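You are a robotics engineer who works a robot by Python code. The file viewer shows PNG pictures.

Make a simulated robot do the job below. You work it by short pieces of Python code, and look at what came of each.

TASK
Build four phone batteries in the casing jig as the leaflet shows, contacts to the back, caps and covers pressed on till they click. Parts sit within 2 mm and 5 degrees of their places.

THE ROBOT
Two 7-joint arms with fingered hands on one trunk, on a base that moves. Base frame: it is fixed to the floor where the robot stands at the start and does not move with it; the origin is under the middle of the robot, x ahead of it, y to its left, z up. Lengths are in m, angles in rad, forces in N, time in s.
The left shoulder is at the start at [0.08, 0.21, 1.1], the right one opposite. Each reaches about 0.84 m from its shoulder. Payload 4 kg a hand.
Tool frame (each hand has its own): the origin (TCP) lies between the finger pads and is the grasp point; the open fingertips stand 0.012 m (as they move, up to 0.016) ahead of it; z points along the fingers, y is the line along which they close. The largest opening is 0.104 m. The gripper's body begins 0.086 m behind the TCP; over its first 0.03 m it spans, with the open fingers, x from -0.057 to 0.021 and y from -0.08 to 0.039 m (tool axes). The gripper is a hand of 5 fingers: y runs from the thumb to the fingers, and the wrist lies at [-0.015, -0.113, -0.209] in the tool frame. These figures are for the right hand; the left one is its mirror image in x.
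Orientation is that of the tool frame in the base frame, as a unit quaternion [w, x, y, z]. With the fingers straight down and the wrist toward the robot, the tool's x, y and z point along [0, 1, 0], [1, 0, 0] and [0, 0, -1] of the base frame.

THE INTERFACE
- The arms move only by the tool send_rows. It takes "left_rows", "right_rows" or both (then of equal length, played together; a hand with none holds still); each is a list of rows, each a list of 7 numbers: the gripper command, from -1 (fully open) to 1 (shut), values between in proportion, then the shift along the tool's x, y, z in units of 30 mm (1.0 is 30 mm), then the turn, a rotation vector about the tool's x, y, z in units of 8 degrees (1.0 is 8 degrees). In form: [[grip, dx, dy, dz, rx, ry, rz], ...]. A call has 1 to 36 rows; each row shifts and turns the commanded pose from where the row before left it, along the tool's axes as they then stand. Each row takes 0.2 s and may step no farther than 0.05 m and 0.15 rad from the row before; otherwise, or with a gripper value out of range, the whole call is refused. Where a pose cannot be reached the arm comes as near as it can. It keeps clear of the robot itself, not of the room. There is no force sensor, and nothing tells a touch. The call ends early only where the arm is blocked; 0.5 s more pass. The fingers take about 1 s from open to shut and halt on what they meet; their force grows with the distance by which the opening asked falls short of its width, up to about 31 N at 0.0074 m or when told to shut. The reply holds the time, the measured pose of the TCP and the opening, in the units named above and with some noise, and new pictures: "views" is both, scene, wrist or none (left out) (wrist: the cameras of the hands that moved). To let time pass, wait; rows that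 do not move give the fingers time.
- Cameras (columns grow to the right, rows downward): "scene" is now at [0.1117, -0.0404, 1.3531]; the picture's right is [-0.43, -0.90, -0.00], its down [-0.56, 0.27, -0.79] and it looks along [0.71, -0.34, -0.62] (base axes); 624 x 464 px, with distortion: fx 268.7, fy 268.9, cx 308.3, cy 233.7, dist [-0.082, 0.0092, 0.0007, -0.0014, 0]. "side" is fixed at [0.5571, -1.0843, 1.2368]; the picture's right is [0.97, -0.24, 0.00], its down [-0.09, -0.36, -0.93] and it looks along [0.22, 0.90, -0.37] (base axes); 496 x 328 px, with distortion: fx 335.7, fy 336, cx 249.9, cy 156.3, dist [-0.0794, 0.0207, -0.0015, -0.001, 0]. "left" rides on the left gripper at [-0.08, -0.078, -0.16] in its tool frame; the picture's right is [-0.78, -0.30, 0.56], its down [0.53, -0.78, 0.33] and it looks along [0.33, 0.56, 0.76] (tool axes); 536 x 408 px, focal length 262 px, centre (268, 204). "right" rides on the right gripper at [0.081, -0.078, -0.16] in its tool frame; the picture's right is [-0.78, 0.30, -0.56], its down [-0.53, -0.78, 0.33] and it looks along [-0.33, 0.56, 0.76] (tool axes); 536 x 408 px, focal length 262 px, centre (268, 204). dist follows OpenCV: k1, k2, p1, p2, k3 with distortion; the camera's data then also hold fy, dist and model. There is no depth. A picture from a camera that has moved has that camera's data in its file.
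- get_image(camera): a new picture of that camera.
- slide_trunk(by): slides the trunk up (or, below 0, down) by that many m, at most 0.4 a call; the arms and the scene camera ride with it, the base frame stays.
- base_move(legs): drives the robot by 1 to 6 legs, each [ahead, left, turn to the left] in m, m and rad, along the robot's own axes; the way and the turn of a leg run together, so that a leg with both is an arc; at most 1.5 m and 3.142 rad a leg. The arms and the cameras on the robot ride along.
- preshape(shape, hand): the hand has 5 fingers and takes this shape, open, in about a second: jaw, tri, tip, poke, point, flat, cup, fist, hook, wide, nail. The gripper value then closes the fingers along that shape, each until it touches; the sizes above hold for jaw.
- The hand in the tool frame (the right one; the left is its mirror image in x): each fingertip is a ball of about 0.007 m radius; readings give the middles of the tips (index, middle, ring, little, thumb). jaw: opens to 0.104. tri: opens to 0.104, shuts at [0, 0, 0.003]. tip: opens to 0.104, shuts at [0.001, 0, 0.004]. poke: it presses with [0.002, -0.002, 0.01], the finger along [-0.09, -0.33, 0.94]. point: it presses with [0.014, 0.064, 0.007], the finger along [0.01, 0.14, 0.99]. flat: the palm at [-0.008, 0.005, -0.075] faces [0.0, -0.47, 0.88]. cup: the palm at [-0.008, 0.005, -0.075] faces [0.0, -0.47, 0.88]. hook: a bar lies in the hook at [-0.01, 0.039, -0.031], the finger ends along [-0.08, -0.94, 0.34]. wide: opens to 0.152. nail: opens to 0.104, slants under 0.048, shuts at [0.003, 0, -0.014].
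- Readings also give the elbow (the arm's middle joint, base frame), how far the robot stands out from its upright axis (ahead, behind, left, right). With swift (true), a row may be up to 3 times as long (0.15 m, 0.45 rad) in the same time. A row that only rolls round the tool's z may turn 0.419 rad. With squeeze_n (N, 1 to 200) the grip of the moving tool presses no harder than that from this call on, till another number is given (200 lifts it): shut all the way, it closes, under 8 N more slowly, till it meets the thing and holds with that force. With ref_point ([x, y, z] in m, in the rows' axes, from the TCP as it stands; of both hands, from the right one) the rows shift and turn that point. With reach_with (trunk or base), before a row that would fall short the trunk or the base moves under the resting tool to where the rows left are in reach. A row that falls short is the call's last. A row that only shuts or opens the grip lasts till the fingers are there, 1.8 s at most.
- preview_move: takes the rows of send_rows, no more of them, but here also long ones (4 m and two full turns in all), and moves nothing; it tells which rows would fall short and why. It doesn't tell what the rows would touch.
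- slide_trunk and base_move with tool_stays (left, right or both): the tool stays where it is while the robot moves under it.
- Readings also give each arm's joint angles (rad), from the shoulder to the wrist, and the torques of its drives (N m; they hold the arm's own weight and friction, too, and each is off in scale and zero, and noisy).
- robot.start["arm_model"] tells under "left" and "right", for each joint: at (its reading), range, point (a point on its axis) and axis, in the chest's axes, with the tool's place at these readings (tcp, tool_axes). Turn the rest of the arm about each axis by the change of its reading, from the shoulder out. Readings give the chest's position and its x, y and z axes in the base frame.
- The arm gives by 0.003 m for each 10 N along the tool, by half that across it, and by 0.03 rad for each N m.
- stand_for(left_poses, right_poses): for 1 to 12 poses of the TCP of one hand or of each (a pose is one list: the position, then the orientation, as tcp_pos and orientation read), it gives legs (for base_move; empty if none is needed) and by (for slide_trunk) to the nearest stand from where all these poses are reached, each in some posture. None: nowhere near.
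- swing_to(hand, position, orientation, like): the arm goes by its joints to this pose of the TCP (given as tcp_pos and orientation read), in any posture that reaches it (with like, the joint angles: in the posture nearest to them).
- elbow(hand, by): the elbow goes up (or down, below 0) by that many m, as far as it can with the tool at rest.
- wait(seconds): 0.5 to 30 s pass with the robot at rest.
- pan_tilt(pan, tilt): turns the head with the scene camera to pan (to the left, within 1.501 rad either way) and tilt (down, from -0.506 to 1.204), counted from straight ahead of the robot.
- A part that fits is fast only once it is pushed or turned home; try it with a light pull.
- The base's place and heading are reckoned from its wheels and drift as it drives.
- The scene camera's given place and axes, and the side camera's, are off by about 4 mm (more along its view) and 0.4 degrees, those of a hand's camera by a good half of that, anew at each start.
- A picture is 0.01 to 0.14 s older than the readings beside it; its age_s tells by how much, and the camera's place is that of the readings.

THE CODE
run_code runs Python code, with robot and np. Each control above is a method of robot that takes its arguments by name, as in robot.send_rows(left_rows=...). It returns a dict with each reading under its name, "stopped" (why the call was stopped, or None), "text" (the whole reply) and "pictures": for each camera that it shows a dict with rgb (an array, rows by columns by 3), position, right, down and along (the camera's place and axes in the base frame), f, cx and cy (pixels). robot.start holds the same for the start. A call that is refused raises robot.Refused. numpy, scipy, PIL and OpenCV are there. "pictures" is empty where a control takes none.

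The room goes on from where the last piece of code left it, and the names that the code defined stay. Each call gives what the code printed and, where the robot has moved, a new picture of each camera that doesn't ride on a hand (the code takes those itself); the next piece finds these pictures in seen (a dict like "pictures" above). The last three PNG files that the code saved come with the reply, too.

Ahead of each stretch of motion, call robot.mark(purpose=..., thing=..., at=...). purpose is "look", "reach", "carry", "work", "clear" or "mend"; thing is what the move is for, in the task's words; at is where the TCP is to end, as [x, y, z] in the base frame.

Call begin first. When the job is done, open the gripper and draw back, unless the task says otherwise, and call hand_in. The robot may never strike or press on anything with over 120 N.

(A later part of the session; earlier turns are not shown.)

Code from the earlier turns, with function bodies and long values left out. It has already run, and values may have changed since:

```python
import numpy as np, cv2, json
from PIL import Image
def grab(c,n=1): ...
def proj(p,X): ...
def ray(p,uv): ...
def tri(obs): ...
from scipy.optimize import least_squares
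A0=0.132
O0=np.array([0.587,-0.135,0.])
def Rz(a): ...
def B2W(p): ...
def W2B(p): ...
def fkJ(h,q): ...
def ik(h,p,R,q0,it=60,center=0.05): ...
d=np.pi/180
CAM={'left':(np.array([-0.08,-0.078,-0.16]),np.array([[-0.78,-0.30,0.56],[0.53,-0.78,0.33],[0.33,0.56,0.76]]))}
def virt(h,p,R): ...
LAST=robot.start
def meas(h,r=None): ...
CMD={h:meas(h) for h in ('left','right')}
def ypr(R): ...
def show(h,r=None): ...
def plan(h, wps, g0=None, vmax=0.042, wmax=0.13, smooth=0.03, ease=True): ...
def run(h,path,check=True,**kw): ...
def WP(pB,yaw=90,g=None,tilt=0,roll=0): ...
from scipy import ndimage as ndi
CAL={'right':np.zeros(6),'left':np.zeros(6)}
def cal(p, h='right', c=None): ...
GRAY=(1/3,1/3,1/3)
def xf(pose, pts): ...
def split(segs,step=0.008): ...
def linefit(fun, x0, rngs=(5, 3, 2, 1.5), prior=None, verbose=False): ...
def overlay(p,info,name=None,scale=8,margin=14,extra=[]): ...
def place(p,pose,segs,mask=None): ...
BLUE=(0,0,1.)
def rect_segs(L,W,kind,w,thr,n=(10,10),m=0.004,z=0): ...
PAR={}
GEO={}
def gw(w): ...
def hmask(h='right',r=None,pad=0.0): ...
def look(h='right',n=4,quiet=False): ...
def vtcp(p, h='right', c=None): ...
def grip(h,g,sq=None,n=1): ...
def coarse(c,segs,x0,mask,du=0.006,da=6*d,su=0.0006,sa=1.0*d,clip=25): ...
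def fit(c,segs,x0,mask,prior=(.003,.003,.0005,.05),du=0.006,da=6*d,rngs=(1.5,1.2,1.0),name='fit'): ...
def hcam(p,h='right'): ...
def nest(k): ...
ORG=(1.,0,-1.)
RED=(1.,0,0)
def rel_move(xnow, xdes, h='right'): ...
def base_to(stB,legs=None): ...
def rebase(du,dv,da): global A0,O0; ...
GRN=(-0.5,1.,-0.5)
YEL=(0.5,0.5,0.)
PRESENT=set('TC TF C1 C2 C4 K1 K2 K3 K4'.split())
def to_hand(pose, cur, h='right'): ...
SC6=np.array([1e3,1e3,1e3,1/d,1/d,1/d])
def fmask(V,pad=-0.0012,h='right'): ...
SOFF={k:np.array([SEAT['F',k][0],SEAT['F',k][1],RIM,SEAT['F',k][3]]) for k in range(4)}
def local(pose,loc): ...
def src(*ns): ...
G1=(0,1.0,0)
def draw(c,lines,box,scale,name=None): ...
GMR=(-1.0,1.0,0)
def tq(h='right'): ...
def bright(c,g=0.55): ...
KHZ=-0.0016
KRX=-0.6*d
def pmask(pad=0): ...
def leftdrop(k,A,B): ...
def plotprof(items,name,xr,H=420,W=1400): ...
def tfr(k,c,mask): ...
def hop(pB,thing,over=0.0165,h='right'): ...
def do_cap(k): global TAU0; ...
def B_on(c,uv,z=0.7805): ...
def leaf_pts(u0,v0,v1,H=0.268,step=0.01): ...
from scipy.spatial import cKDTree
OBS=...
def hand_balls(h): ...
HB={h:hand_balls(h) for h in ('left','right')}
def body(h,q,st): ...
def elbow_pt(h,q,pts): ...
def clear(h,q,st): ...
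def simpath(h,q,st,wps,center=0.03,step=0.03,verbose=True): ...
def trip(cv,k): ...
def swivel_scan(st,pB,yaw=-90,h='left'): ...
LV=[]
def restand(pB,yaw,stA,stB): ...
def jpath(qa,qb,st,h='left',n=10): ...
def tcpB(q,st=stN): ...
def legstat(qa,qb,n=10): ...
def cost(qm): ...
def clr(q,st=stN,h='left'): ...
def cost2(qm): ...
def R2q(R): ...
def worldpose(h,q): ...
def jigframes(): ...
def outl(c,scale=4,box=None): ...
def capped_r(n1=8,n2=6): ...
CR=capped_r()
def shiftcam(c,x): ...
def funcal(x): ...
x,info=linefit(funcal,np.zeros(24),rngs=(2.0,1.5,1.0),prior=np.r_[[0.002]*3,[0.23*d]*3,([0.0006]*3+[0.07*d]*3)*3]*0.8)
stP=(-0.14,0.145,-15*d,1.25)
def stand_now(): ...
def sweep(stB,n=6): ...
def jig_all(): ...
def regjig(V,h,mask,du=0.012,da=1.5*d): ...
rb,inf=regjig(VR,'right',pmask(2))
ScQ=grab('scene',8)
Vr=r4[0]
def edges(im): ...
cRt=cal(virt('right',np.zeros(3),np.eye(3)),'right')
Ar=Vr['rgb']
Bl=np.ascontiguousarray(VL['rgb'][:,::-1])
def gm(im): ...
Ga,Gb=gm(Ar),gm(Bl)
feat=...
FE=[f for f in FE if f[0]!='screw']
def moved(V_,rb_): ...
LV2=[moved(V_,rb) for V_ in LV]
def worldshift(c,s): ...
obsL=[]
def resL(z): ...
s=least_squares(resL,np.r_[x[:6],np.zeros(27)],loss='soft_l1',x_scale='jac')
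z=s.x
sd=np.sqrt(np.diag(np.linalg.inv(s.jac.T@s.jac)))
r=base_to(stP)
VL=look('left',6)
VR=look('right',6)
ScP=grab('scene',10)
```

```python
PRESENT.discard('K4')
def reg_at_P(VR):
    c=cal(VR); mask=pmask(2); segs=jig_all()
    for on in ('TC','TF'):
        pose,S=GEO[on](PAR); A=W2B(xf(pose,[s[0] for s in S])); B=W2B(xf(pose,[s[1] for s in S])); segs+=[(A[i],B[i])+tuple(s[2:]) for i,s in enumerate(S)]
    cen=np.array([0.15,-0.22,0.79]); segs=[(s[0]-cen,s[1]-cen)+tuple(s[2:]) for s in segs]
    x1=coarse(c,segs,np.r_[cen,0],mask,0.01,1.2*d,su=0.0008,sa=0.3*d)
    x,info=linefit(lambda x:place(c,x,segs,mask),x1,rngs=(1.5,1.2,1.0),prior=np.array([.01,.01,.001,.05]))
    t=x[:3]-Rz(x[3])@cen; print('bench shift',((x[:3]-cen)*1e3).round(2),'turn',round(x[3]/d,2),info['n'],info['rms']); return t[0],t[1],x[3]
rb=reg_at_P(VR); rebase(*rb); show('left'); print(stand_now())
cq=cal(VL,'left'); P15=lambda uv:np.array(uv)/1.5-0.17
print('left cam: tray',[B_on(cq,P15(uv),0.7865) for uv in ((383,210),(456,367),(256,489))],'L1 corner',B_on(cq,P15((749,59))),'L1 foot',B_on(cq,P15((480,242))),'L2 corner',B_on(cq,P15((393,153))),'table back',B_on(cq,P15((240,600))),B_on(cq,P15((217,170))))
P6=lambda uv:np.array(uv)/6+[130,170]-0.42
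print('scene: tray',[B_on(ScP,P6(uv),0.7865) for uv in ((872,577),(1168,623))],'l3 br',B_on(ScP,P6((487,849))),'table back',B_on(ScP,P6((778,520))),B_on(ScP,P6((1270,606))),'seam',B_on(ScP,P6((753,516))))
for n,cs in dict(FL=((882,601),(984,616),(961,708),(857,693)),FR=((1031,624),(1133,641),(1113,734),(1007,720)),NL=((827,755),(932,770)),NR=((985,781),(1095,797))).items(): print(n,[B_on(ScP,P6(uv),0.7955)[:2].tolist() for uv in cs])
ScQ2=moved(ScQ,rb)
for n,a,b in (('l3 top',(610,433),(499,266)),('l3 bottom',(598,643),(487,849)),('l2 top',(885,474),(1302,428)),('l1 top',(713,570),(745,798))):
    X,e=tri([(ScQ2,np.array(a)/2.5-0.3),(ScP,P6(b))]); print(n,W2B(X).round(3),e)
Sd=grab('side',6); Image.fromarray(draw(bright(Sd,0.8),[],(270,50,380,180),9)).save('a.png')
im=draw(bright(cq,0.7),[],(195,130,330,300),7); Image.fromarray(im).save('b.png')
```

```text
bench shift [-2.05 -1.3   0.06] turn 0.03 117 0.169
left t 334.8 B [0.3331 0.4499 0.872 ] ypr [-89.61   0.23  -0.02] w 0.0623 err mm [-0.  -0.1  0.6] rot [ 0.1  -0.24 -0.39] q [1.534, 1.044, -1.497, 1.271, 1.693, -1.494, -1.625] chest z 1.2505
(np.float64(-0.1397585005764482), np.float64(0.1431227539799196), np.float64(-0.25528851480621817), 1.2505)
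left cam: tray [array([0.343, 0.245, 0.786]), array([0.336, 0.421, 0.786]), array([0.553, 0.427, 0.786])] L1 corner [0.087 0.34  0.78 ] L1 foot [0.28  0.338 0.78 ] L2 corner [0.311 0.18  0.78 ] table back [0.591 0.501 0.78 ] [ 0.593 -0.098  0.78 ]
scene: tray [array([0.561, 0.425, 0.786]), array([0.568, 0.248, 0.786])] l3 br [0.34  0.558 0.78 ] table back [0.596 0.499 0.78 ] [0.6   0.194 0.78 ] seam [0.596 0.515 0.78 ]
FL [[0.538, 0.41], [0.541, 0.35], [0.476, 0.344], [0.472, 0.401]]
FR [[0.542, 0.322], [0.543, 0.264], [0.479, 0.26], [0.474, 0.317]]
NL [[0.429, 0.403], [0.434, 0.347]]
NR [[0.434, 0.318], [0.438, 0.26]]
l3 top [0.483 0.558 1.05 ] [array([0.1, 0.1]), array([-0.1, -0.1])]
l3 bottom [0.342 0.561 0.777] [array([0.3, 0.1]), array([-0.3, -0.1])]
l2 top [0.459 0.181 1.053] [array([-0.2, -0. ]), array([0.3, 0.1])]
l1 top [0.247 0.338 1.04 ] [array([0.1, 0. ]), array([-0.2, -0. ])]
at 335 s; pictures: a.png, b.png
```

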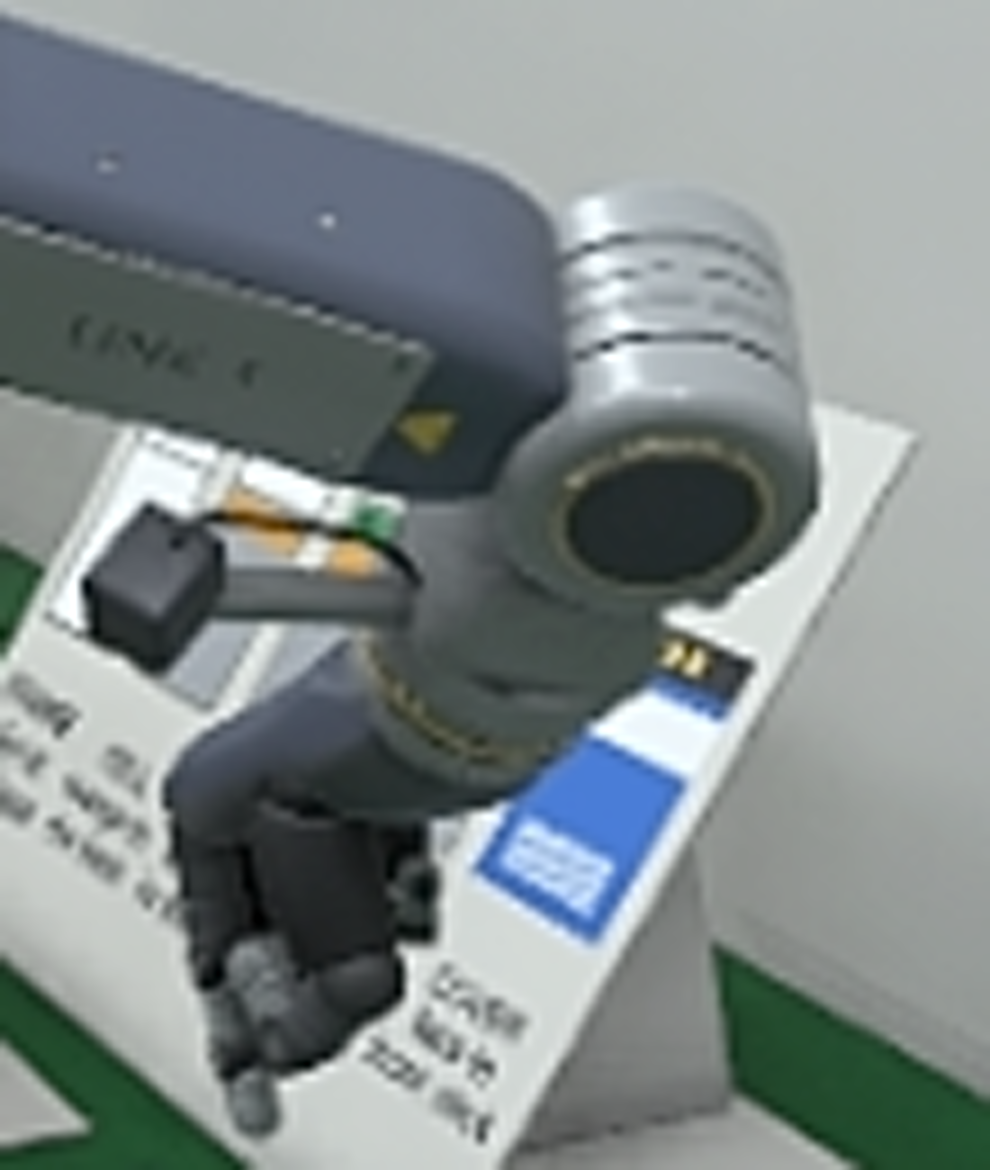

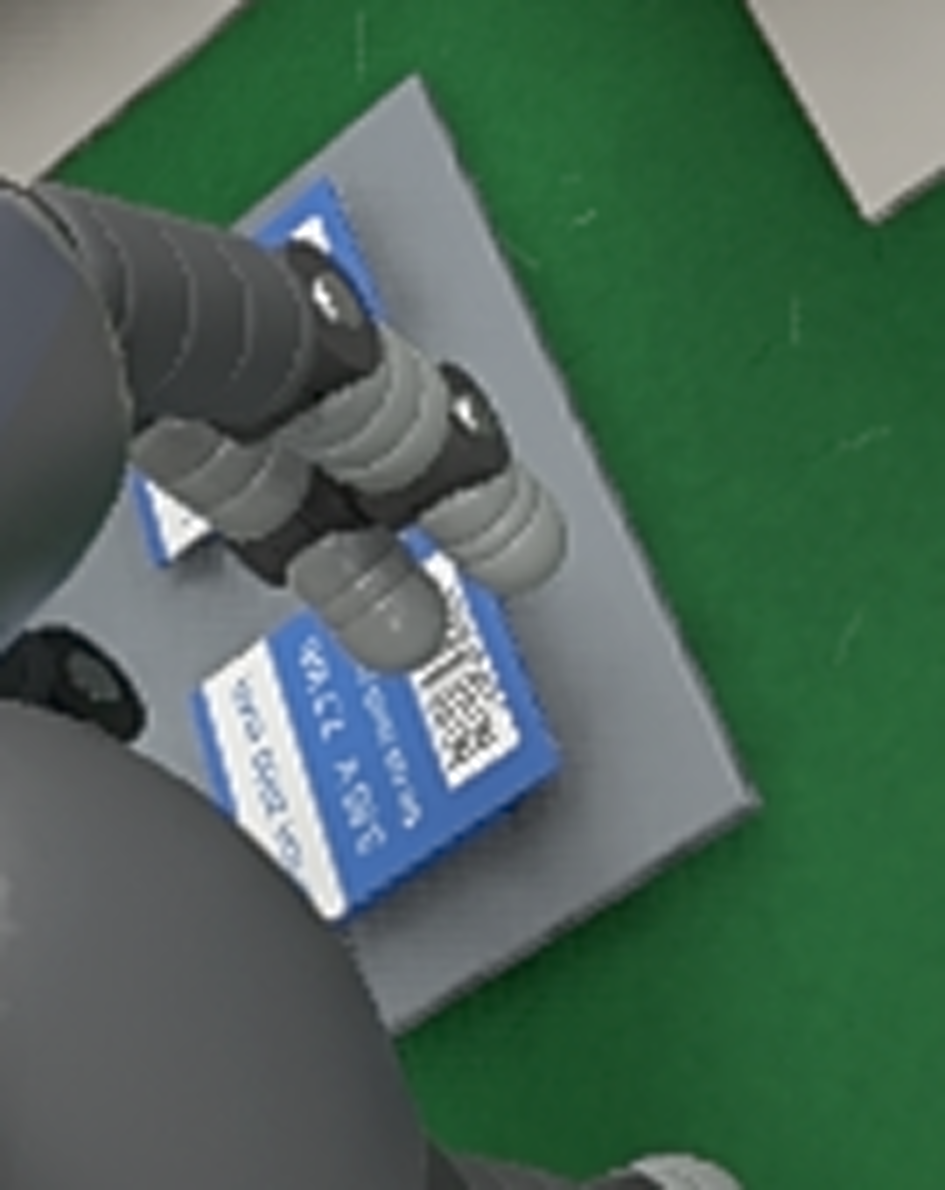

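```python
OBS['L1']=leaf_pts(0.086,-0.082,0.342); OBS['L2']=leaf_pts(0.311,-0.244,0.183); OBS['L3']=leaf_pts(0.33,0.557,0.98); KD={k:cKDTree(v) for k,v in OBS.items()}
def body(h,q,st):
    p,R,J,pts=fkJ(h,q); u,v,hd,z=st; Rc=Rz(hd); c=np.array([u,v,z]); T=lambda X:np.array(X)@Rc.T+c
    sh=pts[1]; el=pts[3]; wr=pts[5]
    return {'upper':(T([sh+(el-sh)*s for s in np.linspace(0.3,1,6)]),0.055),'elbow':(T([el]),0.072),'fore':(T([el+(wr-el)*s for s in np.linspace(0.1,0.9,8)]),0.046),'wrist':(T([wr]),0.052),'hand':(T(p+HB[h][:,:3]@R.T),HB[h][:,3])}
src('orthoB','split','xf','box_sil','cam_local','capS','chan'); print(GRAY,BLUE,RED,ORG,GRN,GMR,G1,YEL)
def ortho(c,pose,ur,vr,res=0.0001,grid=0.005):
    us=np.arange(ur[1],ur[0],-res); vs=np.arange(vr[1],vr[0],-res); vv,uu=np.meshgrid(vs,us)
    P=xf(pose,np.c_[uu.ravel(),vv.ravel(),0*uu.ravel()]); uv=proj(c,P).astype(np.float32).reshape(len(us),len(vs),2)
    im=cv2.remap(c['rgb'].astype(np.uint8),uv[...,0],uv[...,1],cv2.INTER_CUBIC)
    if grid:
        for g in np.arange(np.ceil(ur[0]/grid)*grid,ur[1],grid): y=int((ur[1]-g)/res); cv2.line(im,(0,y),(12,y),(255,0,0),1); cv2.putText(im,'%d'%round(g*1e3),(14,y+4),0,0.4,(255,0,0),1)
        for g in np.arange(np.ceil(vr[0]/grid)*grid,vr[1],grid): x=int((vr[1]-g)/res); cv2.line(im,(x,0),(x,12),(255,0,0),1); cv2.putText(im,'%d'%round(g*1e3),(x-8,26),0,0.4,(255,0,0),1)
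    return im
Image.fromarray(ortho(bright(cq,0.7),np.array([0.392,0.375,0.7955,2*d]),(-0.06,0.05),(-0.125,0.055),res=0.00012)).save('a.png')
```

```text
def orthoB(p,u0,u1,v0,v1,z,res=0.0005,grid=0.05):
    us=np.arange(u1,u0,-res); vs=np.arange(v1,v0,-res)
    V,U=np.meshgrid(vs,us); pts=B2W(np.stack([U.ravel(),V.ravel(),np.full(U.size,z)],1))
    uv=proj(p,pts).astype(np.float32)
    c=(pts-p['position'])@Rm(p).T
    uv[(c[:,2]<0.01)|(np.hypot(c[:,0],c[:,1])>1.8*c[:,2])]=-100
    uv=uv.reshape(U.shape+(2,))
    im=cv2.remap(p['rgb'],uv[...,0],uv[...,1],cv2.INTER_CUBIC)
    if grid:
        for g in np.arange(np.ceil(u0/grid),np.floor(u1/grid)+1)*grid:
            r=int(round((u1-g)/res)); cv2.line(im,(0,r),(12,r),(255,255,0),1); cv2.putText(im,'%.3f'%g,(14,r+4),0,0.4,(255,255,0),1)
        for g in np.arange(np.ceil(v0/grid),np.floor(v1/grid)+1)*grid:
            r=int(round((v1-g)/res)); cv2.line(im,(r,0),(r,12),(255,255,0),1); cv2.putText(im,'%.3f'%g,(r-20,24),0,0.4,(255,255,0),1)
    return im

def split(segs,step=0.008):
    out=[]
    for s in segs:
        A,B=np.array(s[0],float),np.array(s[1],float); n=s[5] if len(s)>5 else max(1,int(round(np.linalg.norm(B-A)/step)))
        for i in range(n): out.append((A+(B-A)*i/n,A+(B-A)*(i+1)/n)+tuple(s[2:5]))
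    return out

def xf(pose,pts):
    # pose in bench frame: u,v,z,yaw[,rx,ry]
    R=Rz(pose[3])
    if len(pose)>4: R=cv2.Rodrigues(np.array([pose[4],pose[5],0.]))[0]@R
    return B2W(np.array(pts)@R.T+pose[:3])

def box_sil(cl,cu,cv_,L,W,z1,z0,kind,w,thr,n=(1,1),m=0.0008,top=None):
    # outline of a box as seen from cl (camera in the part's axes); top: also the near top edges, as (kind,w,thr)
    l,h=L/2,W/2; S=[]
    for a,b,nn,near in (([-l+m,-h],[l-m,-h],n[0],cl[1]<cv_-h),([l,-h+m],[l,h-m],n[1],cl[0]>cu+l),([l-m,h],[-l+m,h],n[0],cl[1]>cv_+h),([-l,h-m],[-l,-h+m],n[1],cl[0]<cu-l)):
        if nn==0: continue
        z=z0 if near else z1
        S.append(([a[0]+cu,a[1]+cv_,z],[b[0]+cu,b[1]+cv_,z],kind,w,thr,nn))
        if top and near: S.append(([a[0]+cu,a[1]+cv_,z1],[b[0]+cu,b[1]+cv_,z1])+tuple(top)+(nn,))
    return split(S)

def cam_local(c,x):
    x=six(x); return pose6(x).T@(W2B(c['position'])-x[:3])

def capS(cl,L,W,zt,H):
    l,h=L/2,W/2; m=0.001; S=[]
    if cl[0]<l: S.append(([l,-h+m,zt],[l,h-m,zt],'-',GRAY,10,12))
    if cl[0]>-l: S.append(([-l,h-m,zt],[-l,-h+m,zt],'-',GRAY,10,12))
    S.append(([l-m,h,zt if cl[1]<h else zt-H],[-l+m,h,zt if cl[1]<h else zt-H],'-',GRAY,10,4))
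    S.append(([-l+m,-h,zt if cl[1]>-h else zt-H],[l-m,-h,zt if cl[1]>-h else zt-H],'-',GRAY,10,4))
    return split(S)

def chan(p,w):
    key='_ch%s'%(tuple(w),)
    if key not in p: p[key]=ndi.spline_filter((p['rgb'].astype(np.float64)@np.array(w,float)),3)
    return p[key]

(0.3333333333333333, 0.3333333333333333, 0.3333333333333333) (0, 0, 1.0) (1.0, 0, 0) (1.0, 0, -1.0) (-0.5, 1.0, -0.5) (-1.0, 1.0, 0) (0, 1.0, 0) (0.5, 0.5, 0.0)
at 335 s; pictures: a.png
```

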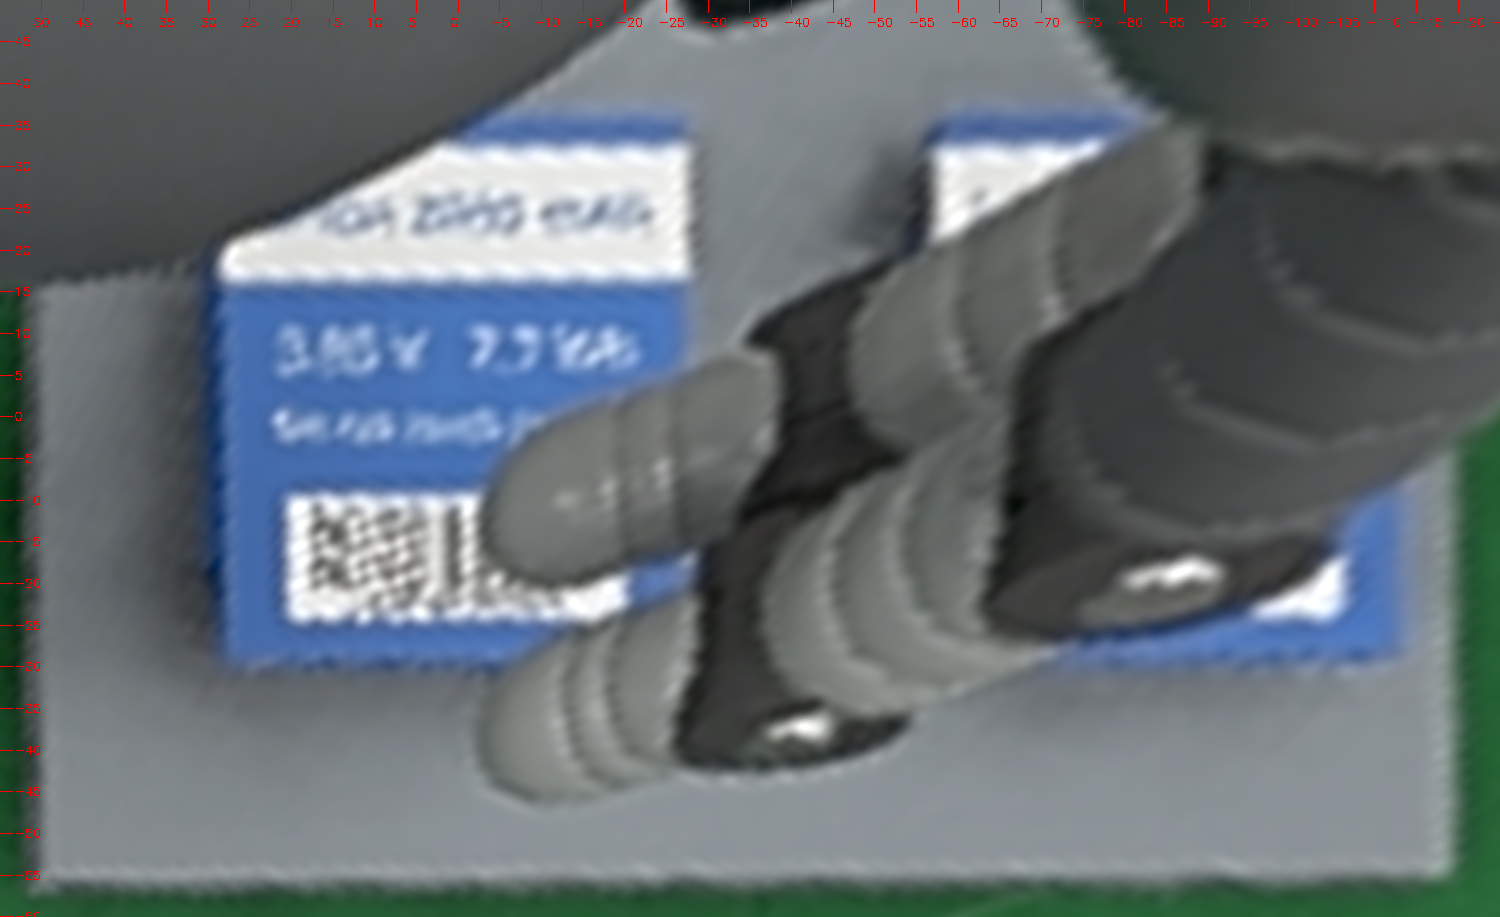

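```python
VP={1:np.array([0.3953,0.3754,0.7955,2*d]),2:np.array([0.3983,0.2905,0.7955,2*d]),3:np.array([0.500,0.379,0.7955,2*d]),4:np.array([0.503,0.294,0.7955,2*d])}
def pathclear(h,path,st=None):
    st=st or stand_now(); q=np.array(LAST[h+'_joint angles']); worst=(9,); mm=9; C=np.array(LAST['chest axes']).T; cp=np.array(LAST['chest position'])
    dp=C.T@(meas(h)[0]-cp)-fkJ(h,q)[0]
    for p,R,g in path:
        q,err,m,pts=ik(h,C.T@(p-cp)-dp,C.T@R,q,it=12,center=0.005); worst=min(worst,clear(h,q,st)); mm=min(mm,m)
    print('clearance',float(worst[0]),worst[1:],'joint margin',round(mm,2),'end q',q.round(2)); return worst[0]
VA=VL; VA['mask']=hmask('left',pad=0.001)
t=VP[1]; path=plan('left',[WP([t[0]-0.008,t[1]+0.008,t[2]+0.042],-88),WP([t[0],t[1],t[2]+0.02],-88,roll=-0.5)],smooth=0.02)
assert pathclear('left',path)>0.02
run('left',path); VB=look('left',8); VB['mask']=fmask(VB,0.0,'left'); cq=cal(VB,'left')
Image.fromarray(ortho(bright(cq,0.7),VP[1],(-0.055,0.045),(-0.12,0.055),res=0.00012)).save('a.png')
im=bright(cq,0.7); im['rgb']=im['rgb'].copy(); m=VB['mask']^ndi.binary_erosion(VB['mask']); im['rgb'][m]=[255,0,0]
Image.fromarray(draw(im,[],(200,140,400,350),6)).save('b.png')
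```

```text
clearance 0.034 ('wrist', 'L3') joint margin 0.39 end q [ 1.22  0.96 -1.46  1.04  1.66 -1.31 -1.59]
left t 336.0 B [0.3949 0.3755 0.8158] ypr [-88.35  -0.03  -0.34] w 0.0623 err mm [-0.4  0.1  0.3] rot [ 0.16  0.03 -0.35] q [1.218, 0.967, -1.466, 1.037, 1.665, -1.316, -1.599] chest z 1.2505
cam tcp [0.3935 0.3764 0.8148] [-88.42  -0.04  -0.43] minus read [-1.33  0.88 -0.97] minus cmd [-1.76  1.02 -0.67] tips [[-0.0087, 0.0385, 0.0045], [0.0088, 0.0379, 0.0037]] [0.0002, -0.0398, 0.0033]
at 336 s; pictures: scene, side, a.png, b.png
```

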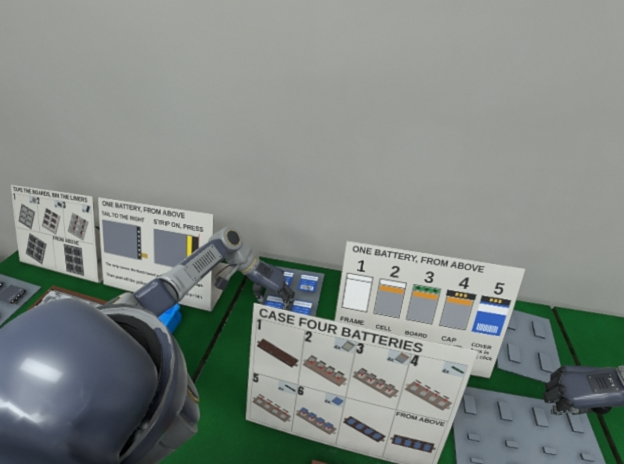

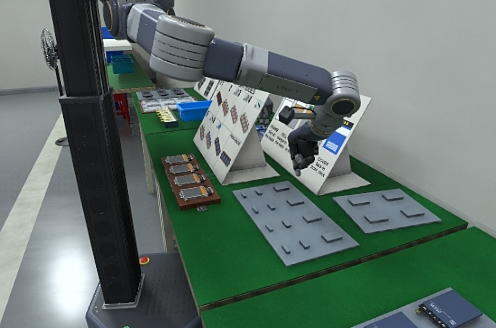

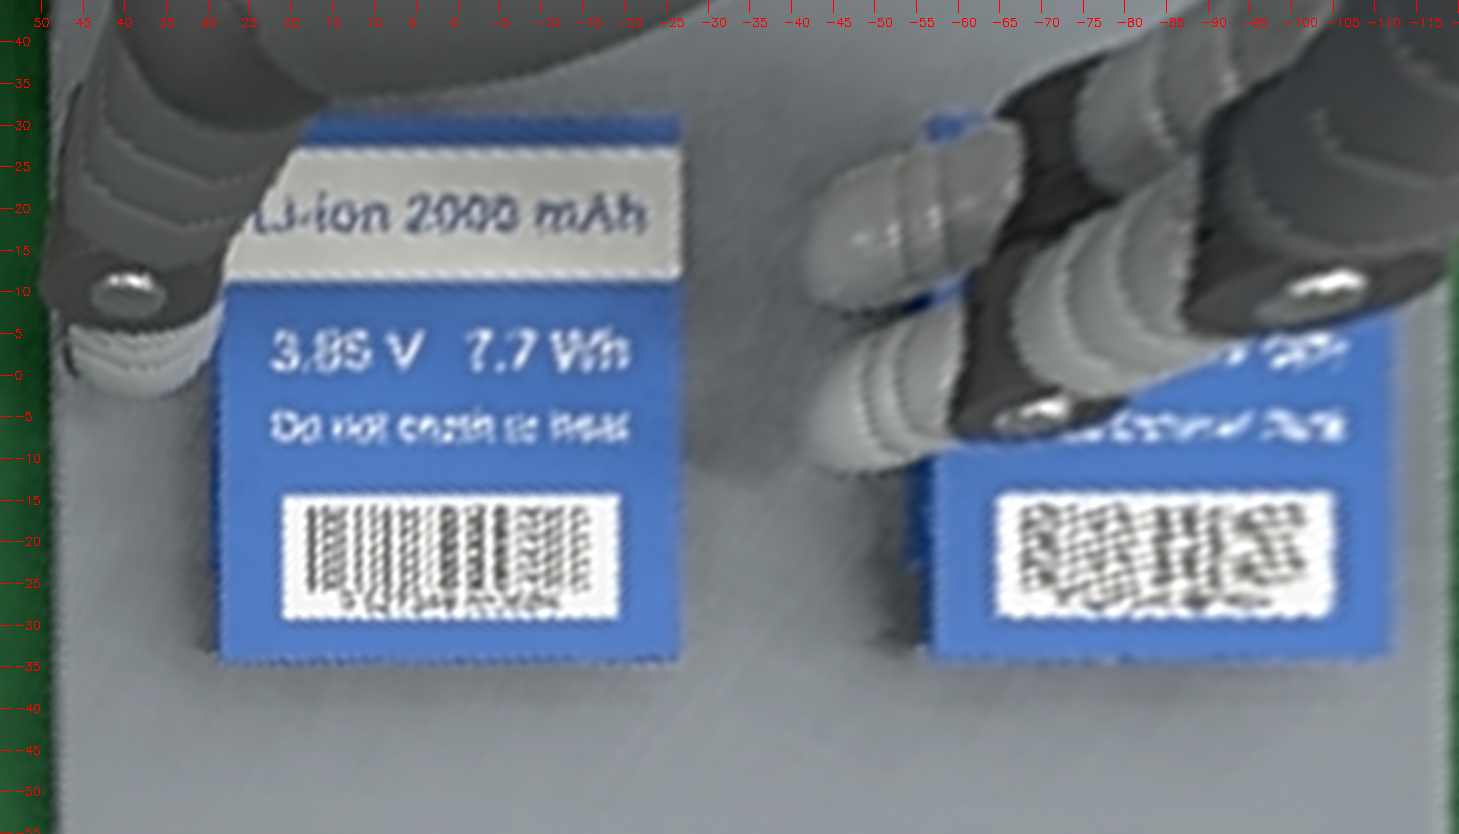

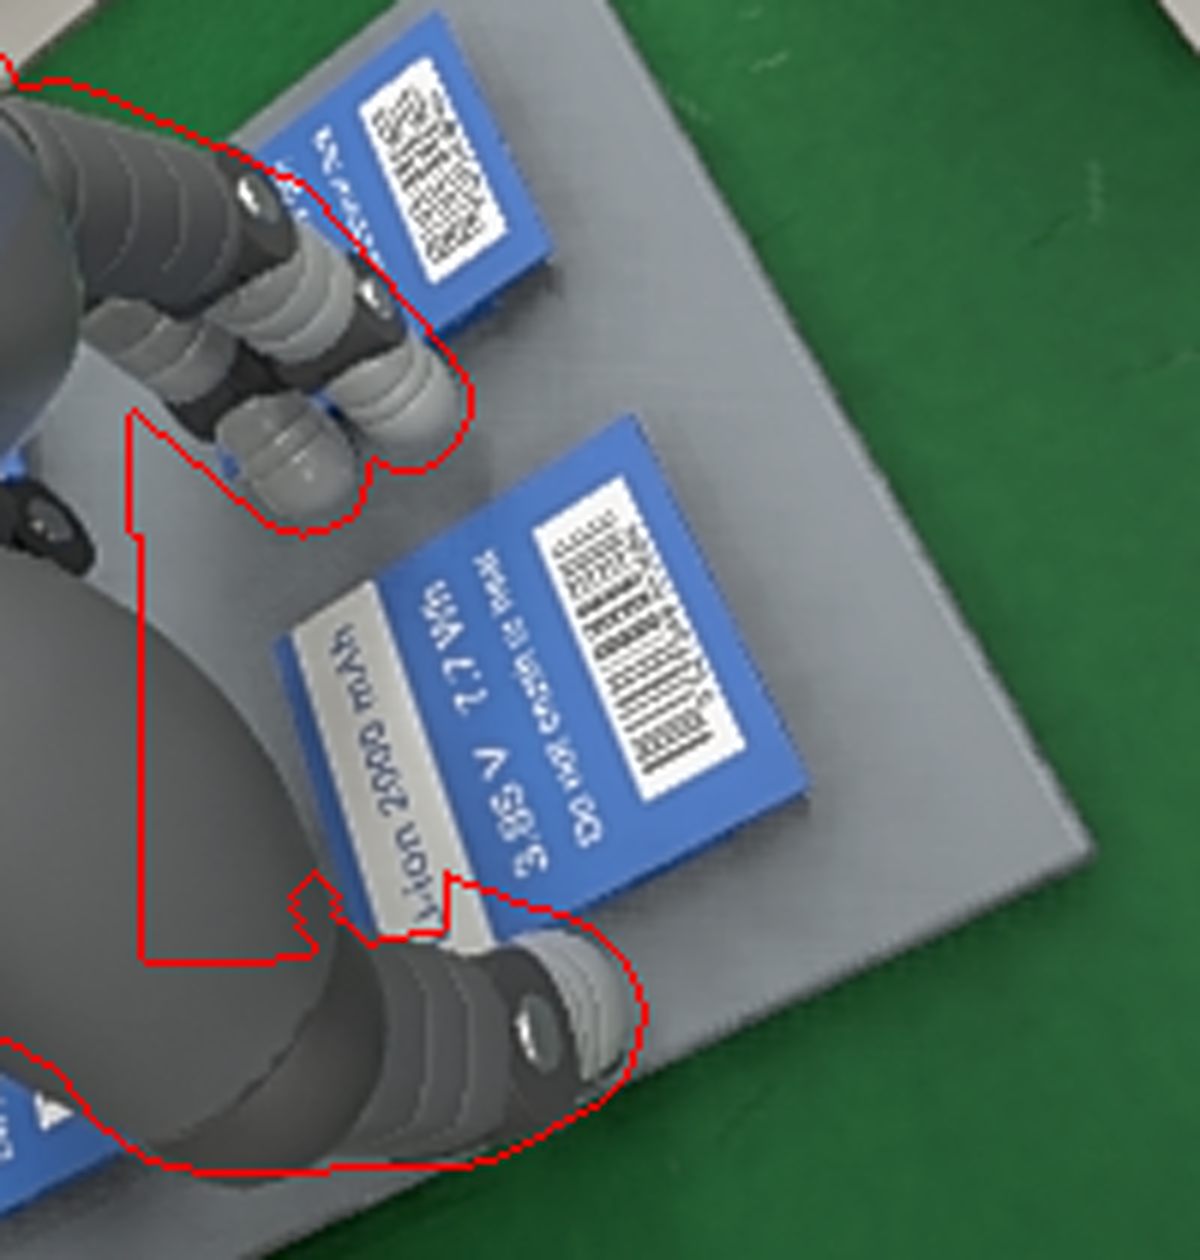

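```python
def lmask(V,pad=0):
    t=np.array(V['tips']); c=cal(virt('left',np.zeros(3),np.eye(3)),'left'); m=np.zeros((408,536),np.uint8)
    P=lambda X:tuple(int(round(a)) for a in proj(c,X)[0])
    for i in (0,1):
        mid=np.array([t[i][0],0.3*t[i][1]+0.041,-0.024]); cv2.line(m,P(t[i]),P(t[i]+[0,0.008,-0.014]),1,2*(11+pad)); cv2.line(m,P(t[i]+[0,0.008,-0.014]),P(mid),1,2*(13+pad)); cv2.line(m,P(mid),(205,170),1,2*(17+pad))
    cv2.line(m,P(t[4]),P(t[4]+[0,-0.007,-0.02]),1,2*(13+pad)); cv2.line(m,P(t[4]+[0,-0.007,-0.02]),(252,316+int((-t[4][1]-0.04)*500)),1,2*(19+pad))
    dy=int((-t[4][1]-0.04)*500)
    poly=[(216,236),(219,228),(214,218),(216,196),(205,152),(176,151),(122,187),(14,262),(0,262),(0,408),(110,408),(155,360),(176,304),(232,338+dy),(256,333+dy),(267,310+dy),(260,290+dy),(250,268+dy),(236,250+dy//2)]
    cv2.fillPoly(m,[np.array(poly,np.int32)],1)
    return m>0
BL=(-0.7,-0.3,1.0); RG=(0.6,0.4,0)
def coverS(G,outline=True,n=1):
    l,w=G['L']/2,G['W']/2; a,b,hw=G['b0'],G['b1'],G['bw']/2; m=0.0015
    S=[([a+m,-hw,0],[b-m,-hw,0],'+',RG,10,4),([b,-hw+m,0],[b,hw-m,0],'+',RG,10,8),([b-m,hw,0],[a+m,hw,0],'+',RG,10,4),([a,hw-m,0],[a,-hw+m,0],'+',RG,10,8),
       ([G['s0'],w-0.002,0],[G['s0'],-w+0.002,0],'+',RG,10,10),([G['s1'],-w+0.002,0],[G['s1'],w-0.002,0],'+',RG,10,10)]
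    if outline: S+=[([-l+m,-w,0],[G['s0']-m,-w,0],'+',BL,7,9),([l,-w+m,0],[l,w-m,0],'+',BL,7,10),([-l,w-m,-0.0004],[-l,-w+m,-0.0004],'+',BL,7,10),([G['s0']-m,w,0],[-l+m,w,0],'+',(0,0.5,0.5),5,9)]
    return split(S)
G0=dict(L=0.0652,W=0.0548,b0=-0.0276,b1=-0.0126,bw=0.0404,s0=0.0127,s1=0.029); GK=list(G0)
VA['mask']=lmask(VA,1); VB['mask']=lmask(VB,1)
TV=np.array([0.4485,0.336,0.7865,2*d]); trS=lambda L,W:rect_segs(L,W,'+',(0.5,-0.3,0.8),6,n=(20,16),m=0.004)
def covBA(views,x0=None,zp=0.0004):
    nv=len(views)
    def fun(x):
        G=dict(zip(GK,x[:7])); S=coverS(G); F=[]
        for j,V_ in enumerate(views):
            c=cal(shiftcam(V_,x[19+6*j:25+6*j]),'left'); 
            for i in range(2): F+=place(c,np.r_[x[8+3*i:10+3*i],x[7],x[10+3*i]],S,V_['mask'])
            F+=place(c,np.r_[x[14:16],0.7865,x[16]],trS(x[17],x[18]),V_['mask'])
        return F
    if x0 is None: x0=np.r_[[G0[k] for k in GK],0.7954,0.3938,0.3758,2*d,0.3968,0.2910,2*d,TV[:2],TV[3],0.217,0.175]
    x0=np.r_[x0[:19],np.zeros(6*nv)]
    x,info=linefit(fun,x0,rngs=(2.5,1.5,1.0),prior=np.r_[[0.003]*7,zp,[0.005,0.005,0.05]*3,0.005,0.005,([0.0006]*3+[0.07*d]*3)*nv]*0.6)
    print(dict(zip(GK,(x[:7]*1e3).round(2).tolist())),'z',x[7].round(5),'covers',(x[8:17].reshape(3,3)*[1e3,1e3,1/d]).round(2).tolist(),x[17:19].round(4),info['n'],info['rms']); print((x[19:].reshape(-1,6)*SC6).round(2)); return x,info
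xb,inf=covBA([VA,VB])
a=overlay(cal(VB,'left'),inf,None,scale=6,margin=6); Image.fromarray(a[:1300,:1500]).save('a.png')
```

```text
{'L': 65.42, 'W': 55.36, 'b0': -27.75, 'b1': -12.84, 'bw': 40.19, 's0': 12.97, 's1': 28.88} z 0.79534 covers [[394.4, 376.04, 2.16], [397.59, 290.28, 2.18], [448.42, 335.89, 2.09]] [0.2168 0.1761] 229 0.071
[[-0.72  0.15 -0.44  0.01  0.08 -0.01]
 [ 0.51 -0.14  0.22  0.01  0.01  0.  ]]
at 336 s; pictures: a.png
```

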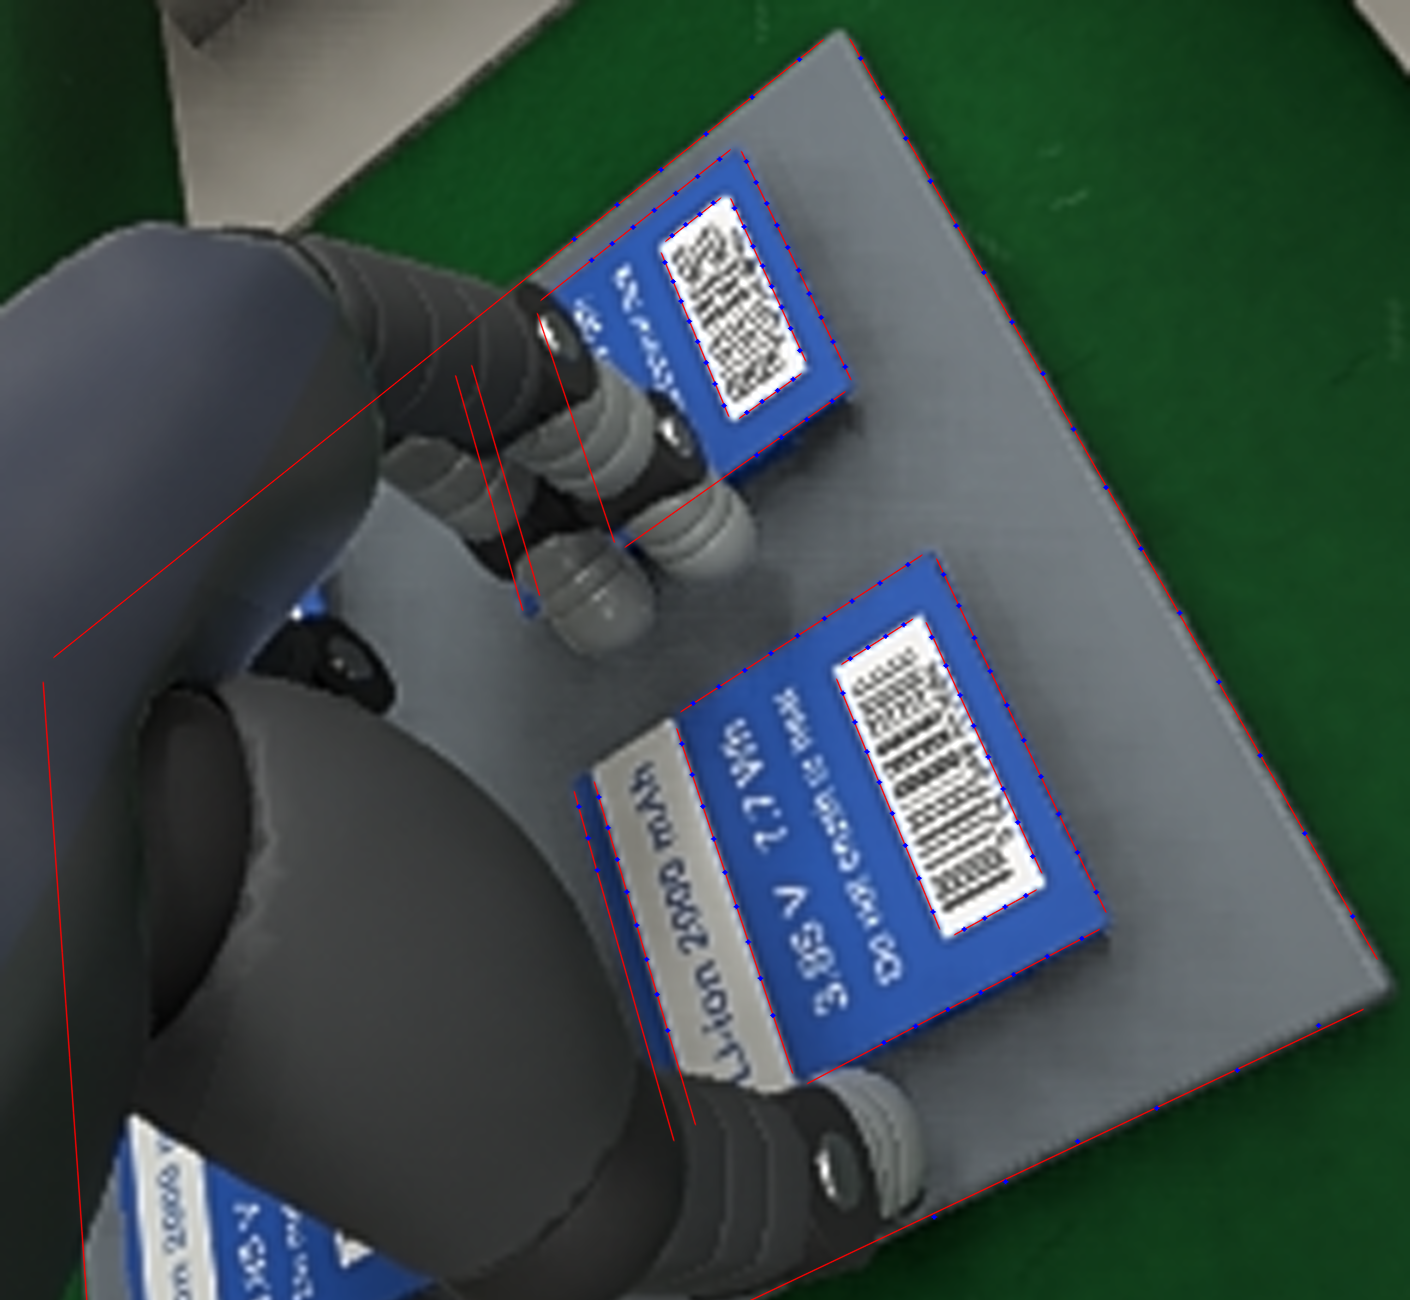

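```python
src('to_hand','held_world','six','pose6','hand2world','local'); print(KHZ,KRX/d)
GC=dict(zip(GK,xb[:7])); VS=coverS(GC); VSL=coverS(GC,outline=False); VZ=xb[7]; TVp=np.r_[xb[14:16],0.7865,xb[16]]; TVS=trS(xb[17],xb[18])
VP={1:np.r_[xb[8:10],VZ,xb[10]],2:np.r_[xb[11:13],VZ,xb[13]]}
VP[3]=np.r_[2*TVp[:2]-VP[2][:2],VZ,xb[10]]; VP[4]=np.r_[2*TVp[:2]-VP[1][:2],VZ,xb[10]]; print(VP)
def see_cover(V,i,du=0.002,name='a.png'):
    V['mask']=lmask(V,1); c=cal(V,'left'); x0=to_hand(VP[i],vtcp(c,'left'),'left')
    x,inf=fit(hcam(V,'left'),VS,x0,V['mask'],prior=(.004,.004,.002,.05,.0015,.0015),du=du,da=1*d if du else 0,name='in hand',rngs=(2,1.3,1.0))
    print('   by reading',(np.array(x0)*SC6).round(2))
    if name: overlay(V,inf,name,scale=8,margin=22)
    return x,x0
xh,x0=see_cover(VB,1)
DES=np.array([0,0.0008,-0.0022,0,0.6*d,0])
pW,R=rel_move(xh,DES,'left'); print(W2B(pW),ypr(R))
run('left',plan('left',[(pW,R)],vmax=0.008)); tq('left')
VC=look('left',8); xh,x0=see_cover(VC,1)
```

```text
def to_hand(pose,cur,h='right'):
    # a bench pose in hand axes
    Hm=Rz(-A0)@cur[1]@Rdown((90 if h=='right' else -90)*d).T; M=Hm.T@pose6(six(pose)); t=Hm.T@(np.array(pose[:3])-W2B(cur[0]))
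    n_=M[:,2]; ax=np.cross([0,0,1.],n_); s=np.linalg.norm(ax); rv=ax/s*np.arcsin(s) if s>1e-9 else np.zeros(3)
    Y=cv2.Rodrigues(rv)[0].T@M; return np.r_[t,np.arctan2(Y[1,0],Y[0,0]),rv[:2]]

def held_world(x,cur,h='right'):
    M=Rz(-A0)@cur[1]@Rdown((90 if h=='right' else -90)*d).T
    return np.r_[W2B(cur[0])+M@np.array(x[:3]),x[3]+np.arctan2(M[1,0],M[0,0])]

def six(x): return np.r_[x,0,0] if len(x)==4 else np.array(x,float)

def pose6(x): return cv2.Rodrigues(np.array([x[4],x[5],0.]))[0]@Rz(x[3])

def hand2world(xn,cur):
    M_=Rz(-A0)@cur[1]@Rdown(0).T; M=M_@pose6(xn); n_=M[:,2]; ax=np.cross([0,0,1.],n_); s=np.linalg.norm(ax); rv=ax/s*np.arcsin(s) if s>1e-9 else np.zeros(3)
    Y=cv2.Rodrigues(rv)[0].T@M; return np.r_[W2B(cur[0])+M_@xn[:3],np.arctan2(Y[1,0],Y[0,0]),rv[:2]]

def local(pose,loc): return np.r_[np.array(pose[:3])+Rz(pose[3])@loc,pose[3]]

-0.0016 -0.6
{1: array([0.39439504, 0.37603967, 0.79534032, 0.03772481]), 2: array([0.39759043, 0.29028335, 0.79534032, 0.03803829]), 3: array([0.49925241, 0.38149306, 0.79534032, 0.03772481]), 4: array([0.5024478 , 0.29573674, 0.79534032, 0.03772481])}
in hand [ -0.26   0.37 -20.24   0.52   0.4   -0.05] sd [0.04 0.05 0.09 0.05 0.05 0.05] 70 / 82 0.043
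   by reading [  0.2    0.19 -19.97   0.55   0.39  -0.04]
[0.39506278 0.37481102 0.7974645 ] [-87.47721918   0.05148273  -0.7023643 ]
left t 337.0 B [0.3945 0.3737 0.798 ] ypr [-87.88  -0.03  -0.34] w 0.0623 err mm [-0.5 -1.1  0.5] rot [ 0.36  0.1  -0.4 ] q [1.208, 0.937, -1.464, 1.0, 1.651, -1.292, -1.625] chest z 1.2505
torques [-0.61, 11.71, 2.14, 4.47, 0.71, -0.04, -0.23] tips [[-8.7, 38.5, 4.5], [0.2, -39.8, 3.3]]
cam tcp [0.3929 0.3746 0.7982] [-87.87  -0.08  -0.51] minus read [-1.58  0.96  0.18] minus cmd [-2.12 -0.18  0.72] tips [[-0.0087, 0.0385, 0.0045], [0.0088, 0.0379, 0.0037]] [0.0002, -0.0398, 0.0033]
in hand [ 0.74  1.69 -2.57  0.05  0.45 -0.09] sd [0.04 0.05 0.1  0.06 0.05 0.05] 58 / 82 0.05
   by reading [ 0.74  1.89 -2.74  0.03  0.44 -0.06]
at 337 s; pictures: scene, side, a.png
```

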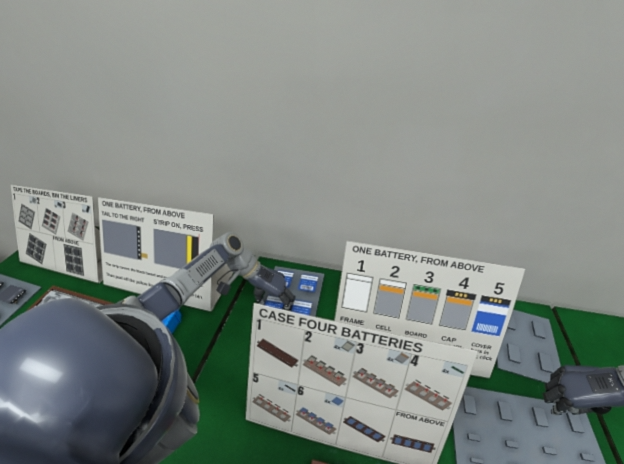

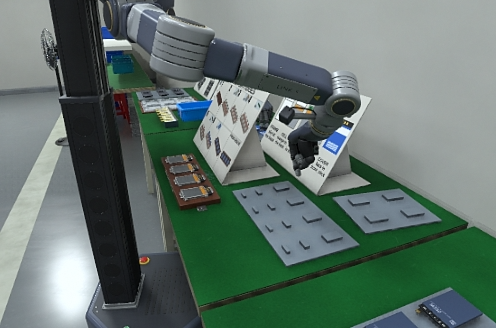

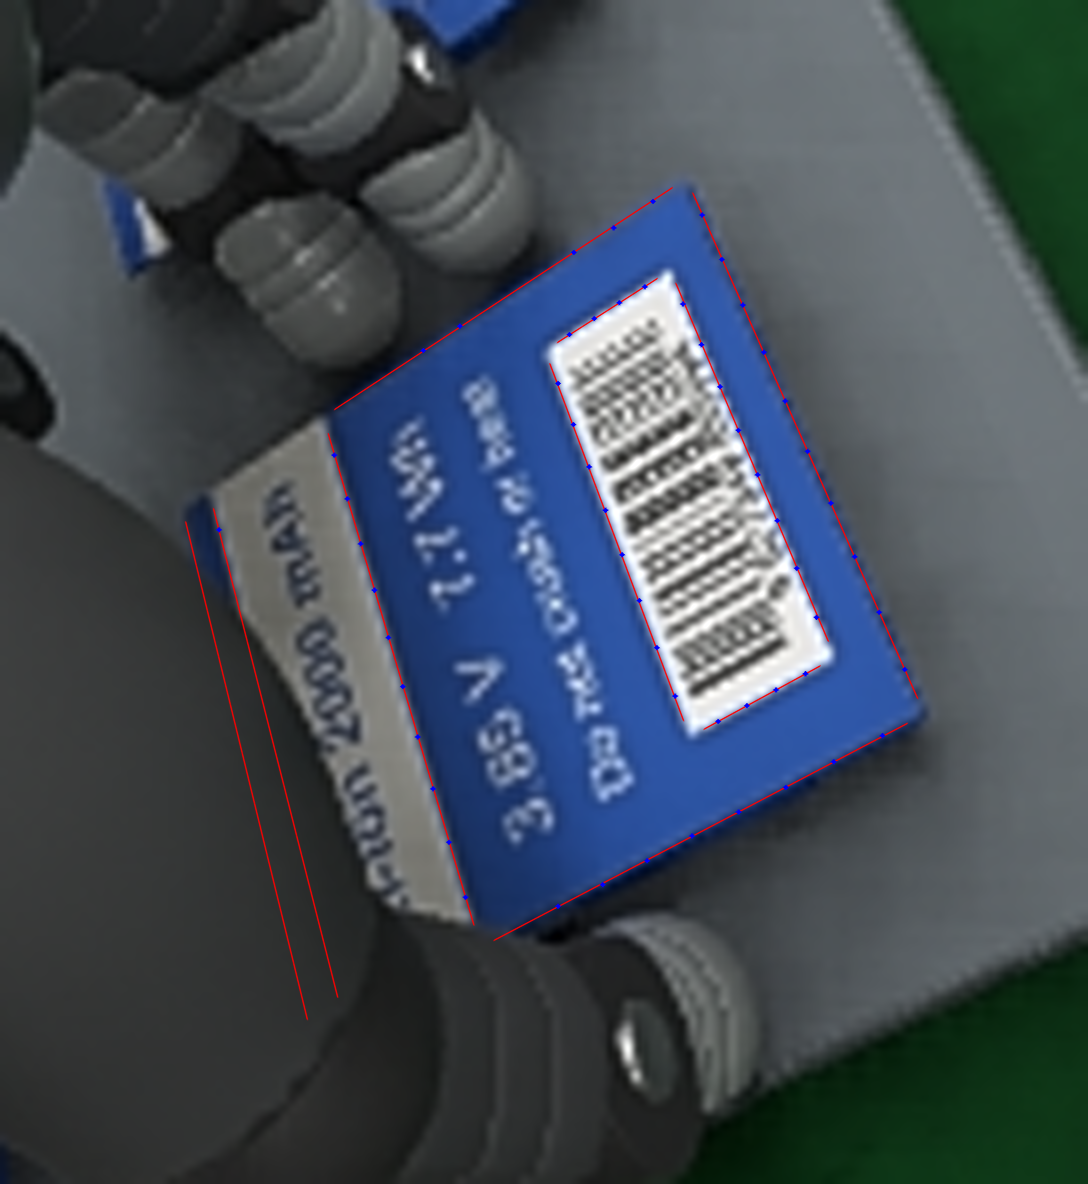

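```python
def held_cover(xprev,du=0.003,prior=(.003,.003,.002,.05,.02,.02),S=None,name='a.png',V=None):
    V=V or look('left',6,quiet=True); V['mask']=lmask(V,1)
    x,i=fit(hcam(V,'left'),S or VS,xprev,V['mask'],prior=prior,du=du,da=2*d if du else 0,name='held',rngs=(1.5,1.1,1.0))
    if i['n'] and name: overlay(V,i,name,scale=8,margin=22)
    return V,x,i
def pinch_cover(i,k,xh):
    assert xh[2]>-0.0029 and abs(xh[1]-0.0008)<0.0025,'off'
    g=gw(0.047); grip('left',g,2,n=2); tq('left'); V,x1,inf=held_cover(xh)
    robot.mark(purpose='carry',thing='cover %d to frame %d'%(i,k+1),at=B2W(local(nest(k),[-0.006,0,0.008])[:3]).tolist())
    p,R=CMD['left']; run('left',[(p+[0,0,z],R,g) for z in (0.002,0.006,0.012)],check=False); tq('left')
    V,x2,inf=held_cover(x1)
    assert inf['n']>=30 and LAST['left_gripper_width']>0.049 and x2[2]>-0.0036,'hold'
    return x2
xh=pinch_cover(1,3,xh)
```

```text
left t 338.1 B [0.395  0.3751 0.7979] ypr [-87.77  -0.02  -0.23] w 0.0525 err mm [-0.   0.3  0.4] rot [ 0.47  0.09 -0.29] q [1.21, 0.937, -1.466, 1.002, 1.649, -1.292, -1.623] chest z 1.2504
torques [-1.17, 11.38, 2.0, 4.25, 0.79, -0.09, -0.29] tips [[-8.7, 32.6, 3.9], [-0.4, -35.5, 2.5]]
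held [ 1.18  2.05 -2.87 -1.16  0.24 -0.19] sd [0.11 0.16 0.24 0.12 0.25 0.19] 50 / 82 0.056
left t 339.2 B [0.3936 0.3752 0.8099] ypr [-87.77  -0.04  -0.46] w 0.0517 err mm [-1.4  0.4  0.4] rot [ 0.24  0.1  -0.29] q [1.223, 0.949, -1.459, 1.038, 1.648, -1.309, -1.595] chest z 1.2504
torques [-0.79, 12.08, 2.61, 4.13, 0.92, -0.16, -0.31] tips [[-8.7, 32.6, 3.9], [-0.6, -35.3, 3.1]]
held [ 1.05  1.96 -3.27 -0.68  0.18  0.32] sd [0.11 0.16 0.24 0.12 0.25 0.19] 50 / 82 0.062
at 339 s; pictures: scene, side, a.png
```

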